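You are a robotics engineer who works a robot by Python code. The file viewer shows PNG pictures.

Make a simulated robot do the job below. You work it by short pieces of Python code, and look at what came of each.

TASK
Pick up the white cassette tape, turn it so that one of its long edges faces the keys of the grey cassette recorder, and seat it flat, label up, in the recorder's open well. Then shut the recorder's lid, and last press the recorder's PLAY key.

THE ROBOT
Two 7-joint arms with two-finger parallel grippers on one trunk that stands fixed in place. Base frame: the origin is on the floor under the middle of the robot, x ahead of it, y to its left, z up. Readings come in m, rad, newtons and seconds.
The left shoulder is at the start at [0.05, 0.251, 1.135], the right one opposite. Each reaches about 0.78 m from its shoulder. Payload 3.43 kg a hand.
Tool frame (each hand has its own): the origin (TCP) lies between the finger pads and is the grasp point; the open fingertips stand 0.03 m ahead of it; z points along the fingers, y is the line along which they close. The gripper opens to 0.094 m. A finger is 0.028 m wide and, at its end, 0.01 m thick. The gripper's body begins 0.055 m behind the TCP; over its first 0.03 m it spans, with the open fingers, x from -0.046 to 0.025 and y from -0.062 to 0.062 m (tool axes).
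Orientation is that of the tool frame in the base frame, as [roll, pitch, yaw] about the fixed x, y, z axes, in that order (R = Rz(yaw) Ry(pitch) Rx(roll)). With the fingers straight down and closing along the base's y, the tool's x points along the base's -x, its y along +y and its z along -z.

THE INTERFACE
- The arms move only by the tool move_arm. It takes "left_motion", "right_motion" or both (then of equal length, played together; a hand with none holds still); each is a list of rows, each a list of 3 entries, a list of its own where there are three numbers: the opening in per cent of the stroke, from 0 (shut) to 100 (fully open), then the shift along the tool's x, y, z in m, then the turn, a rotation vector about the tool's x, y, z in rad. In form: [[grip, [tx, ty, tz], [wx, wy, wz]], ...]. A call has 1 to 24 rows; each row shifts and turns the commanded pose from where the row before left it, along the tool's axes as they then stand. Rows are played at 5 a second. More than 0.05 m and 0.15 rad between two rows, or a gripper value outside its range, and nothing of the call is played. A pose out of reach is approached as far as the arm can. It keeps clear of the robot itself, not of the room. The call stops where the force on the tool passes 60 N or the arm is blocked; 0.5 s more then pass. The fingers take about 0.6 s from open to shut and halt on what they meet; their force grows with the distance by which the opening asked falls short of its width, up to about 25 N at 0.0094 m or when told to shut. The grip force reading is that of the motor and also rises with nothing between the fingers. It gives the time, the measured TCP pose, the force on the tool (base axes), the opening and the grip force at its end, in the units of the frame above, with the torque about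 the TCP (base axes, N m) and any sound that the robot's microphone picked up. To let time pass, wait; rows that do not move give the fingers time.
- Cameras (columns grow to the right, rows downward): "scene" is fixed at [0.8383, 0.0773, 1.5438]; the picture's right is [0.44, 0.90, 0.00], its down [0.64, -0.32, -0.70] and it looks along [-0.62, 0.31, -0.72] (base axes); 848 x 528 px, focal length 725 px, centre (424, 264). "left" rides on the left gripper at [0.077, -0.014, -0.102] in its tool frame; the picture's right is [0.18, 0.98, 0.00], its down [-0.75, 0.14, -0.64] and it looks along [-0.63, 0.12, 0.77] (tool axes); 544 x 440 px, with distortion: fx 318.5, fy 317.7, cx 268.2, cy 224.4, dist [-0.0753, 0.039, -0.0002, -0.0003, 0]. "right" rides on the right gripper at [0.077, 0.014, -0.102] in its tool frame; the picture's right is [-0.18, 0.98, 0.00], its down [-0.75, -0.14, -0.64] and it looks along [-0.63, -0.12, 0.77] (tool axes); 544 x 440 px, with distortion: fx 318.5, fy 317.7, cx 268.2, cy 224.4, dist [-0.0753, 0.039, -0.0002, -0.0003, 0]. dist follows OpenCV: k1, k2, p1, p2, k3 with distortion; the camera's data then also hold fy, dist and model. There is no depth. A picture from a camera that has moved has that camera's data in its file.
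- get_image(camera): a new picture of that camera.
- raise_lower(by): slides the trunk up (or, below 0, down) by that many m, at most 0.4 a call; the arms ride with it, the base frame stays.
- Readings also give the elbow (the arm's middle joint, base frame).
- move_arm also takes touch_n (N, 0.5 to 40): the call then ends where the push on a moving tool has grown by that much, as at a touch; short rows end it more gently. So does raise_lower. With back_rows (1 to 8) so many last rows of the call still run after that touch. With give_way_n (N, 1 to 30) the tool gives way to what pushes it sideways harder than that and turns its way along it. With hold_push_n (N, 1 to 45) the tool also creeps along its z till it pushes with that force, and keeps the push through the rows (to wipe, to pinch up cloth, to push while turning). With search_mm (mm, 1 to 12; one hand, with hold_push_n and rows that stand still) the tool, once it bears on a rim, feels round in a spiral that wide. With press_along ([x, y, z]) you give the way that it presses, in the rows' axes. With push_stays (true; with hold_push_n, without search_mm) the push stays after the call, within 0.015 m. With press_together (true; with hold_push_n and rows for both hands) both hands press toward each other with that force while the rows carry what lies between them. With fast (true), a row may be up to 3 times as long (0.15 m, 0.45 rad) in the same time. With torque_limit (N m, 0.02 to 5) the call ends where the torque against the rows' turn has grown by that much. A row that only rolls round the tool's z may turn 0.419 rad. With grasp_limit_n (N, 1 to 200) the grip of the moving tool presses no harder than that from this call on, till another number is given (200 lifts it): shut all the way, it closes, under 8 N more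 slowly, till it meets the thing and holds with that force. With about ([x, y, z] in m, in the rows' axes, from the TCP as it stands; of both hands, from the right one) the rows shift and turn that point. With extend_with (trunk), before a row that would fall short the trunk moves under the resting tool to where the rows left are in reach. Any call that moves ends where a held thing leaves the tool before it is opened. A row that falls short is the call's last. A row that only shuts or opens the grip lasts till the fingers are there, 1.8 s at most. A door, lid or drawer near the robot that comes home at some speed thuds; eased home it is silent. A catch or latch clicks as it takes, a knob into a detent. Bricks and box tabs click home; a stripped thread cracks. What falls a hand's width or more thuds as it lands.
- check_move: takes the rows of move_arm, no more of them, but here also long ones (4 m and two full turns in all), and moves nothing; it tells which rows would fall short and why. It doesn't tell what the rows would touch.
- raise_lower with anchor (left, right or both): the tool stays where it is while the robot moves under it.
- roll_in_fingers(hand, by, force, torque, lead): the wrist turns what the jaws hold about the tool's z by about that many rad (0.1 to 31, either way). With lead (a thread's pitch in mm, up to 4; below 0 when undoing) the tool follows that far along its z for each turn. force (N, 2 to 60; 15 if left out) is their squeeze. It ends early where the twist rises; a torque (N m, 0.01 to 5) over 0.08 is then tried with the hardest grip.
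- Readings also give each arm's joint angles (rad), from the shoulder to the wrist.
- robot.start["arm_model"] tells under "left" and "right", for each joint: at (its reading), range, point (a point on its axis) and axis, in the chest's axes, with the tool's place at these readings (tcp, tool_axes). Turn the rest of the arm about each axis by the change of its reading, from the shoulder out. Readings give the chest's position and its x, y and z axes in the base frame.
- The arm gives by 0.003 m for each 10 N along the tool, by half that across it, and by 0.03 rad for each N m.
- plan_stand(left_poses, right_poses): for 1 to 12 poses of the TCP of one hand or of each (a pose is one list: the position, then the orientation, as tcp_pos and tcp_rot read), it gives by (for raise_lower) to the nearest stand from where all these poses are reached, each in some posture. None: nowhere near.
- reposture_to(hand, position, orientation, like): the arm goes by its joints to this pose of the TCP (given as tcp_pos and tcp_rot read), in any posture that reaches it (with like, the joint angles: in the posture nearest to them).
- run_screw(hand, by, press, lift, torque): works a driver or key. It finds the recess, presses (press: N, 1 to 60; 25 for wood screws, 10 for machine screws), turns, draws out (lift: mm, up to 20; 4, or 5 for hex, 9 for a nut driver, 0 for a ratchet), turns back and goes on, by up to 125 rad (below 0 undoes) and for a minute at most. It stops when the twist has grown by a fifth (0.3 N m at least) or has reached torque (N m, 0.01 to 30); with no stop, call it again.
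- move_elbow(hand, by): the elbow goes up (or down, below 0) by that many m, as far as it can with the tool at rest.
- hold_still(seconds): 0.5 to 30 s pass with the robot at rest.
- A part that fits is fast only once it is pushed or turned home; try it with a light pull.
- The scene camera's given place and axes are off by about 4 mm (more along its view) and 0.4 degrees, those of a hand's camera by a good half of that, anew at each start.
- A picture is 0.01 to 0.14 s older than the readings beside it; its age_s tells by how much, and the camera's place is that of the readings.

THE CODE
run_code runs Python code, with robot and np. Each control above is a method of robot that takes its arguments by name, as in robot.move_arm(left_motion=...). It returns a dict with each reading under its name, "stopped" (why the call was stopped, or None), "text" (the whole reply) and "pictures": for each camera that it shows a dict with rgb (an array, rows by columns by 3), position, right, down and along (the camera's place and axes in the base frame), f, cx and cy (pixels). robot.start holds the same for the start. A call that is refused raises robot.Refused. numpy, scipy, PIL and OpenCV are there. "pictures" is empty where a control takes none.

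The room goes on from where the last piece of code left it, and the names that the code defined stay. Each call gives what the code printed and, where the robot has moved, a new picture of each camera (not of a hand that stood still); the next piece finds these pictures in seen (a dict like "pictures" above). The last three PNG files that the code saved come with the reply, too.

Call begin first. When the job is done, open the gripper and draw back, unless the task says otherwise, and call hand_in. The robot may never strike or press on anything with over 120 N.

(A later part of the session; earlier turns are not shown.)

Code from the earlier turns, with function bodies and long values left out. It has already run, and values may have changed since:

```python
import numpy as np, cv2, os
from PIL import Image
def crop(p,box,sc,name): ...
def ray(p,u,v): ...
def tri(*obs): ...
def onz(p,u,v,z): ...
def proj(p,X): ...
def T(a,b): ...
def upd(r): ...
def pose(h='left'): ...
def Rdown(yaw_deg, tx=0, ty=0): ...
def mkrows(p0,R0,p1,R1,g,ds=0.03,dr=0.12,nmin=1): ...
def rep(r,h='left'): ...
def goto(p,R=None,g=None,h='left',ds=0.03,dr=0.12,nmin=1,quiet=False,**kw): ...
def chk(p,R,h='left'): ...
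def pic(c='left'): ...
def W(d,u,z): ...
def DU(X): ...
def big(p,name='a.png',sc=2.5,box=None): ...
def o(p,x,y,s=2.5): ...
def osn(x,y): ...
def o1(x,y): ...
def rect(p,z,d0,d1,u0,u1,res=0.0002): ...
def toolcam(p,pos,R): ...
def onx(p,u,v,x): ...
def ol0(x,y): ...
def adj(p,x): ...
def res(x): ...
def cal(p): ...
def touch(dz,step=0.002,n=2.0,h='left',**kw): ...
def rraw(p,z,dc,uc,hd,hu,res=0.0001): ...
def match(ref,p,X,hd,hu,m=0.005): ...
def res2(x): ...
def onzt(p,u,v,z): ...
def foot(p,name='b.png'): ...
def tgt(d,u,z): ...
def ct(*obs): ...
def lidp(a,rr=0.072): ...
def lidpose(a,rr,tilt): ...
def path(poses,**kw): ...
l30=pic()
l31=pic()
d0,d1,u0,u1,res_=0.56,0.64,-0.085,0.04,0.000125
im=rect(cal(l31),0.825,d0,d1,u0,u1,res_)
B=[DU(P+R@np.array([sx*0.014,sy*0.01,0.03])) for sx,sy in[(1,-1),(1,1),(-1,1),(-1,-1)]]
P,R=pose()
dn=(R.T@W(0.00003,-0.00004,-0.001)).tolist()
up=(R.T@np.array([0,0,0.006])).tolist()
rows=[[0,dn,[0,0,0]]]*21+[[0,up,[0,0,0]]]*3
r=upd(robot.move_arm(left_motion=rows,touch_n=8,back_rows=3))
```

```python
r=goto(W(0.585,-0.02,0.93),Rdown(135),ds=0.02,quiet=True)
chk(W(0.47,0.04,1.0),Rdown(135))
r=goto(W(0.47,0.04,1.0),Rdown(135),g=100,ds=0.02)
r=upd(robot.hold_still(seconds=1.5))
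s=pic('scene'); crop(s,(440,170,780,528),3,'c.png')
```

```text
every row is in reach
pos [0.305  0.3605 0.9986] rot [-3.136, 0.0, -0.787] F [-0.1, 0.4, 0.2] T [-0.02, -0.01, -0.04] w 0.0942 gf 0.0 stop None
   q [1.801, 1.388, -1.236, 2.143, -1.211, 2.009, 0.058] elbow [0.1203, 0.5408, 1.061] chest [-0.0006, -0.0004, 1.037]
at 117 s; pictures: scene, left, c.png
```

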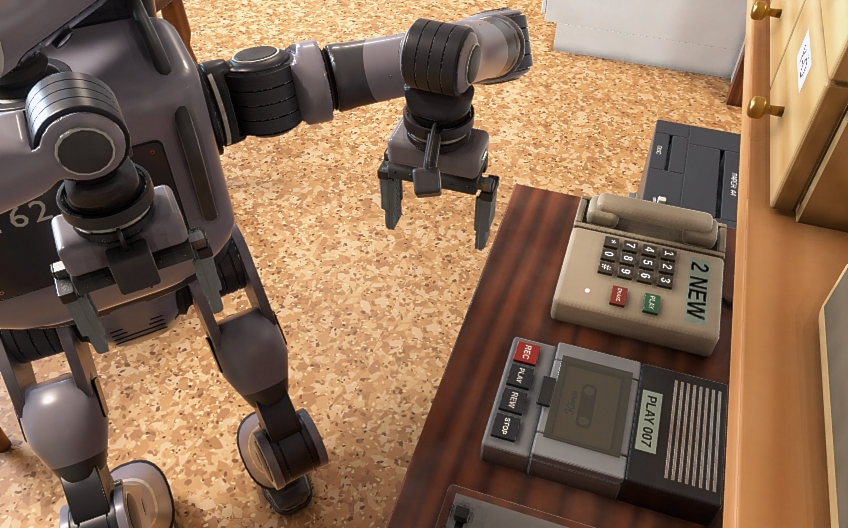

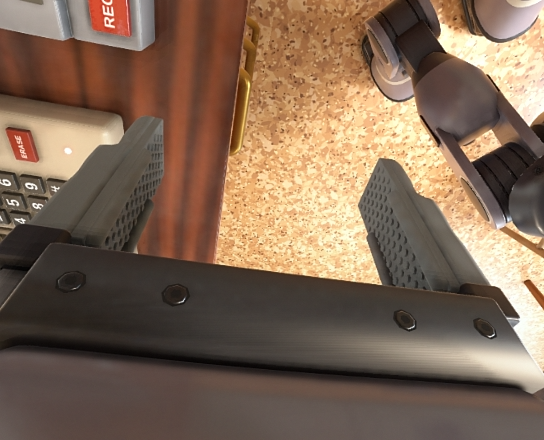

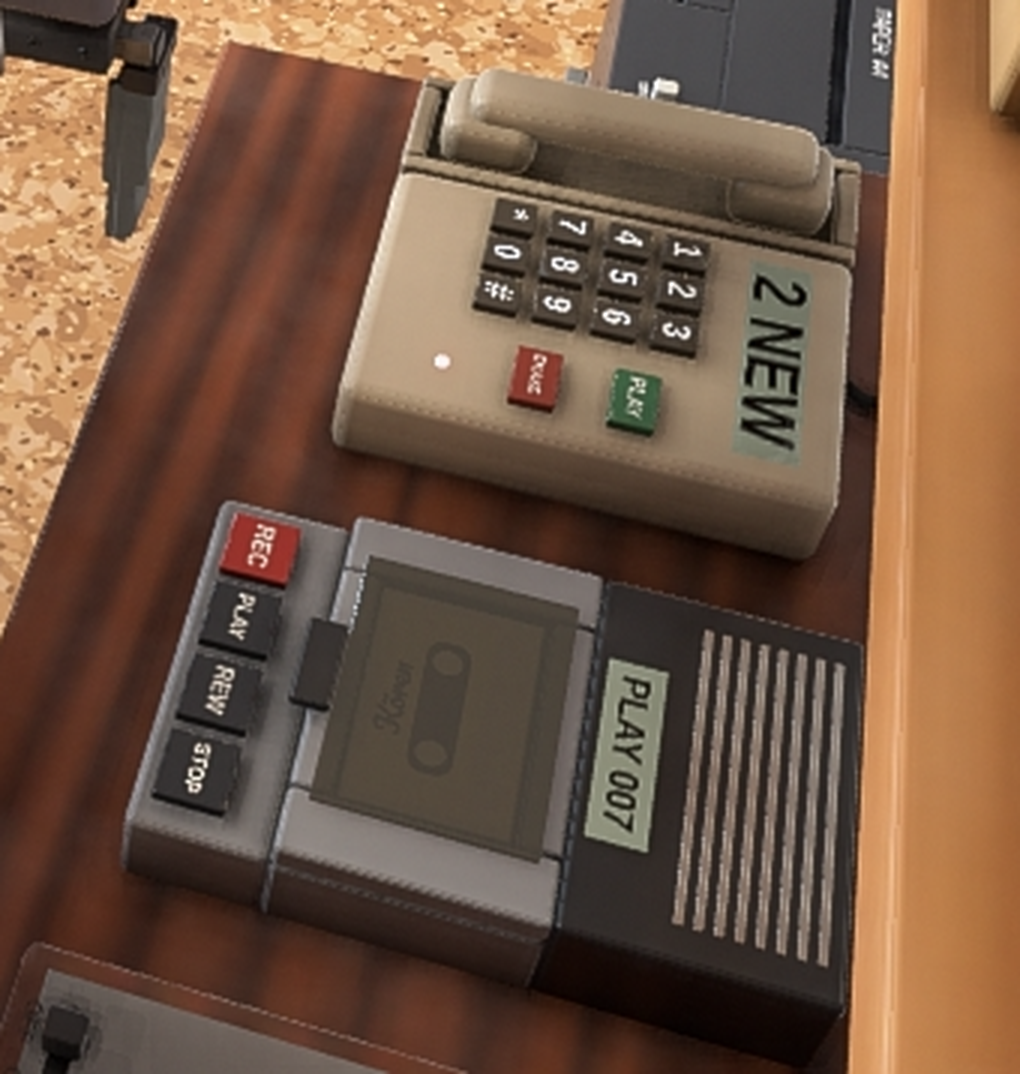

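Request:
hand_in()

```text
Handed in.
```

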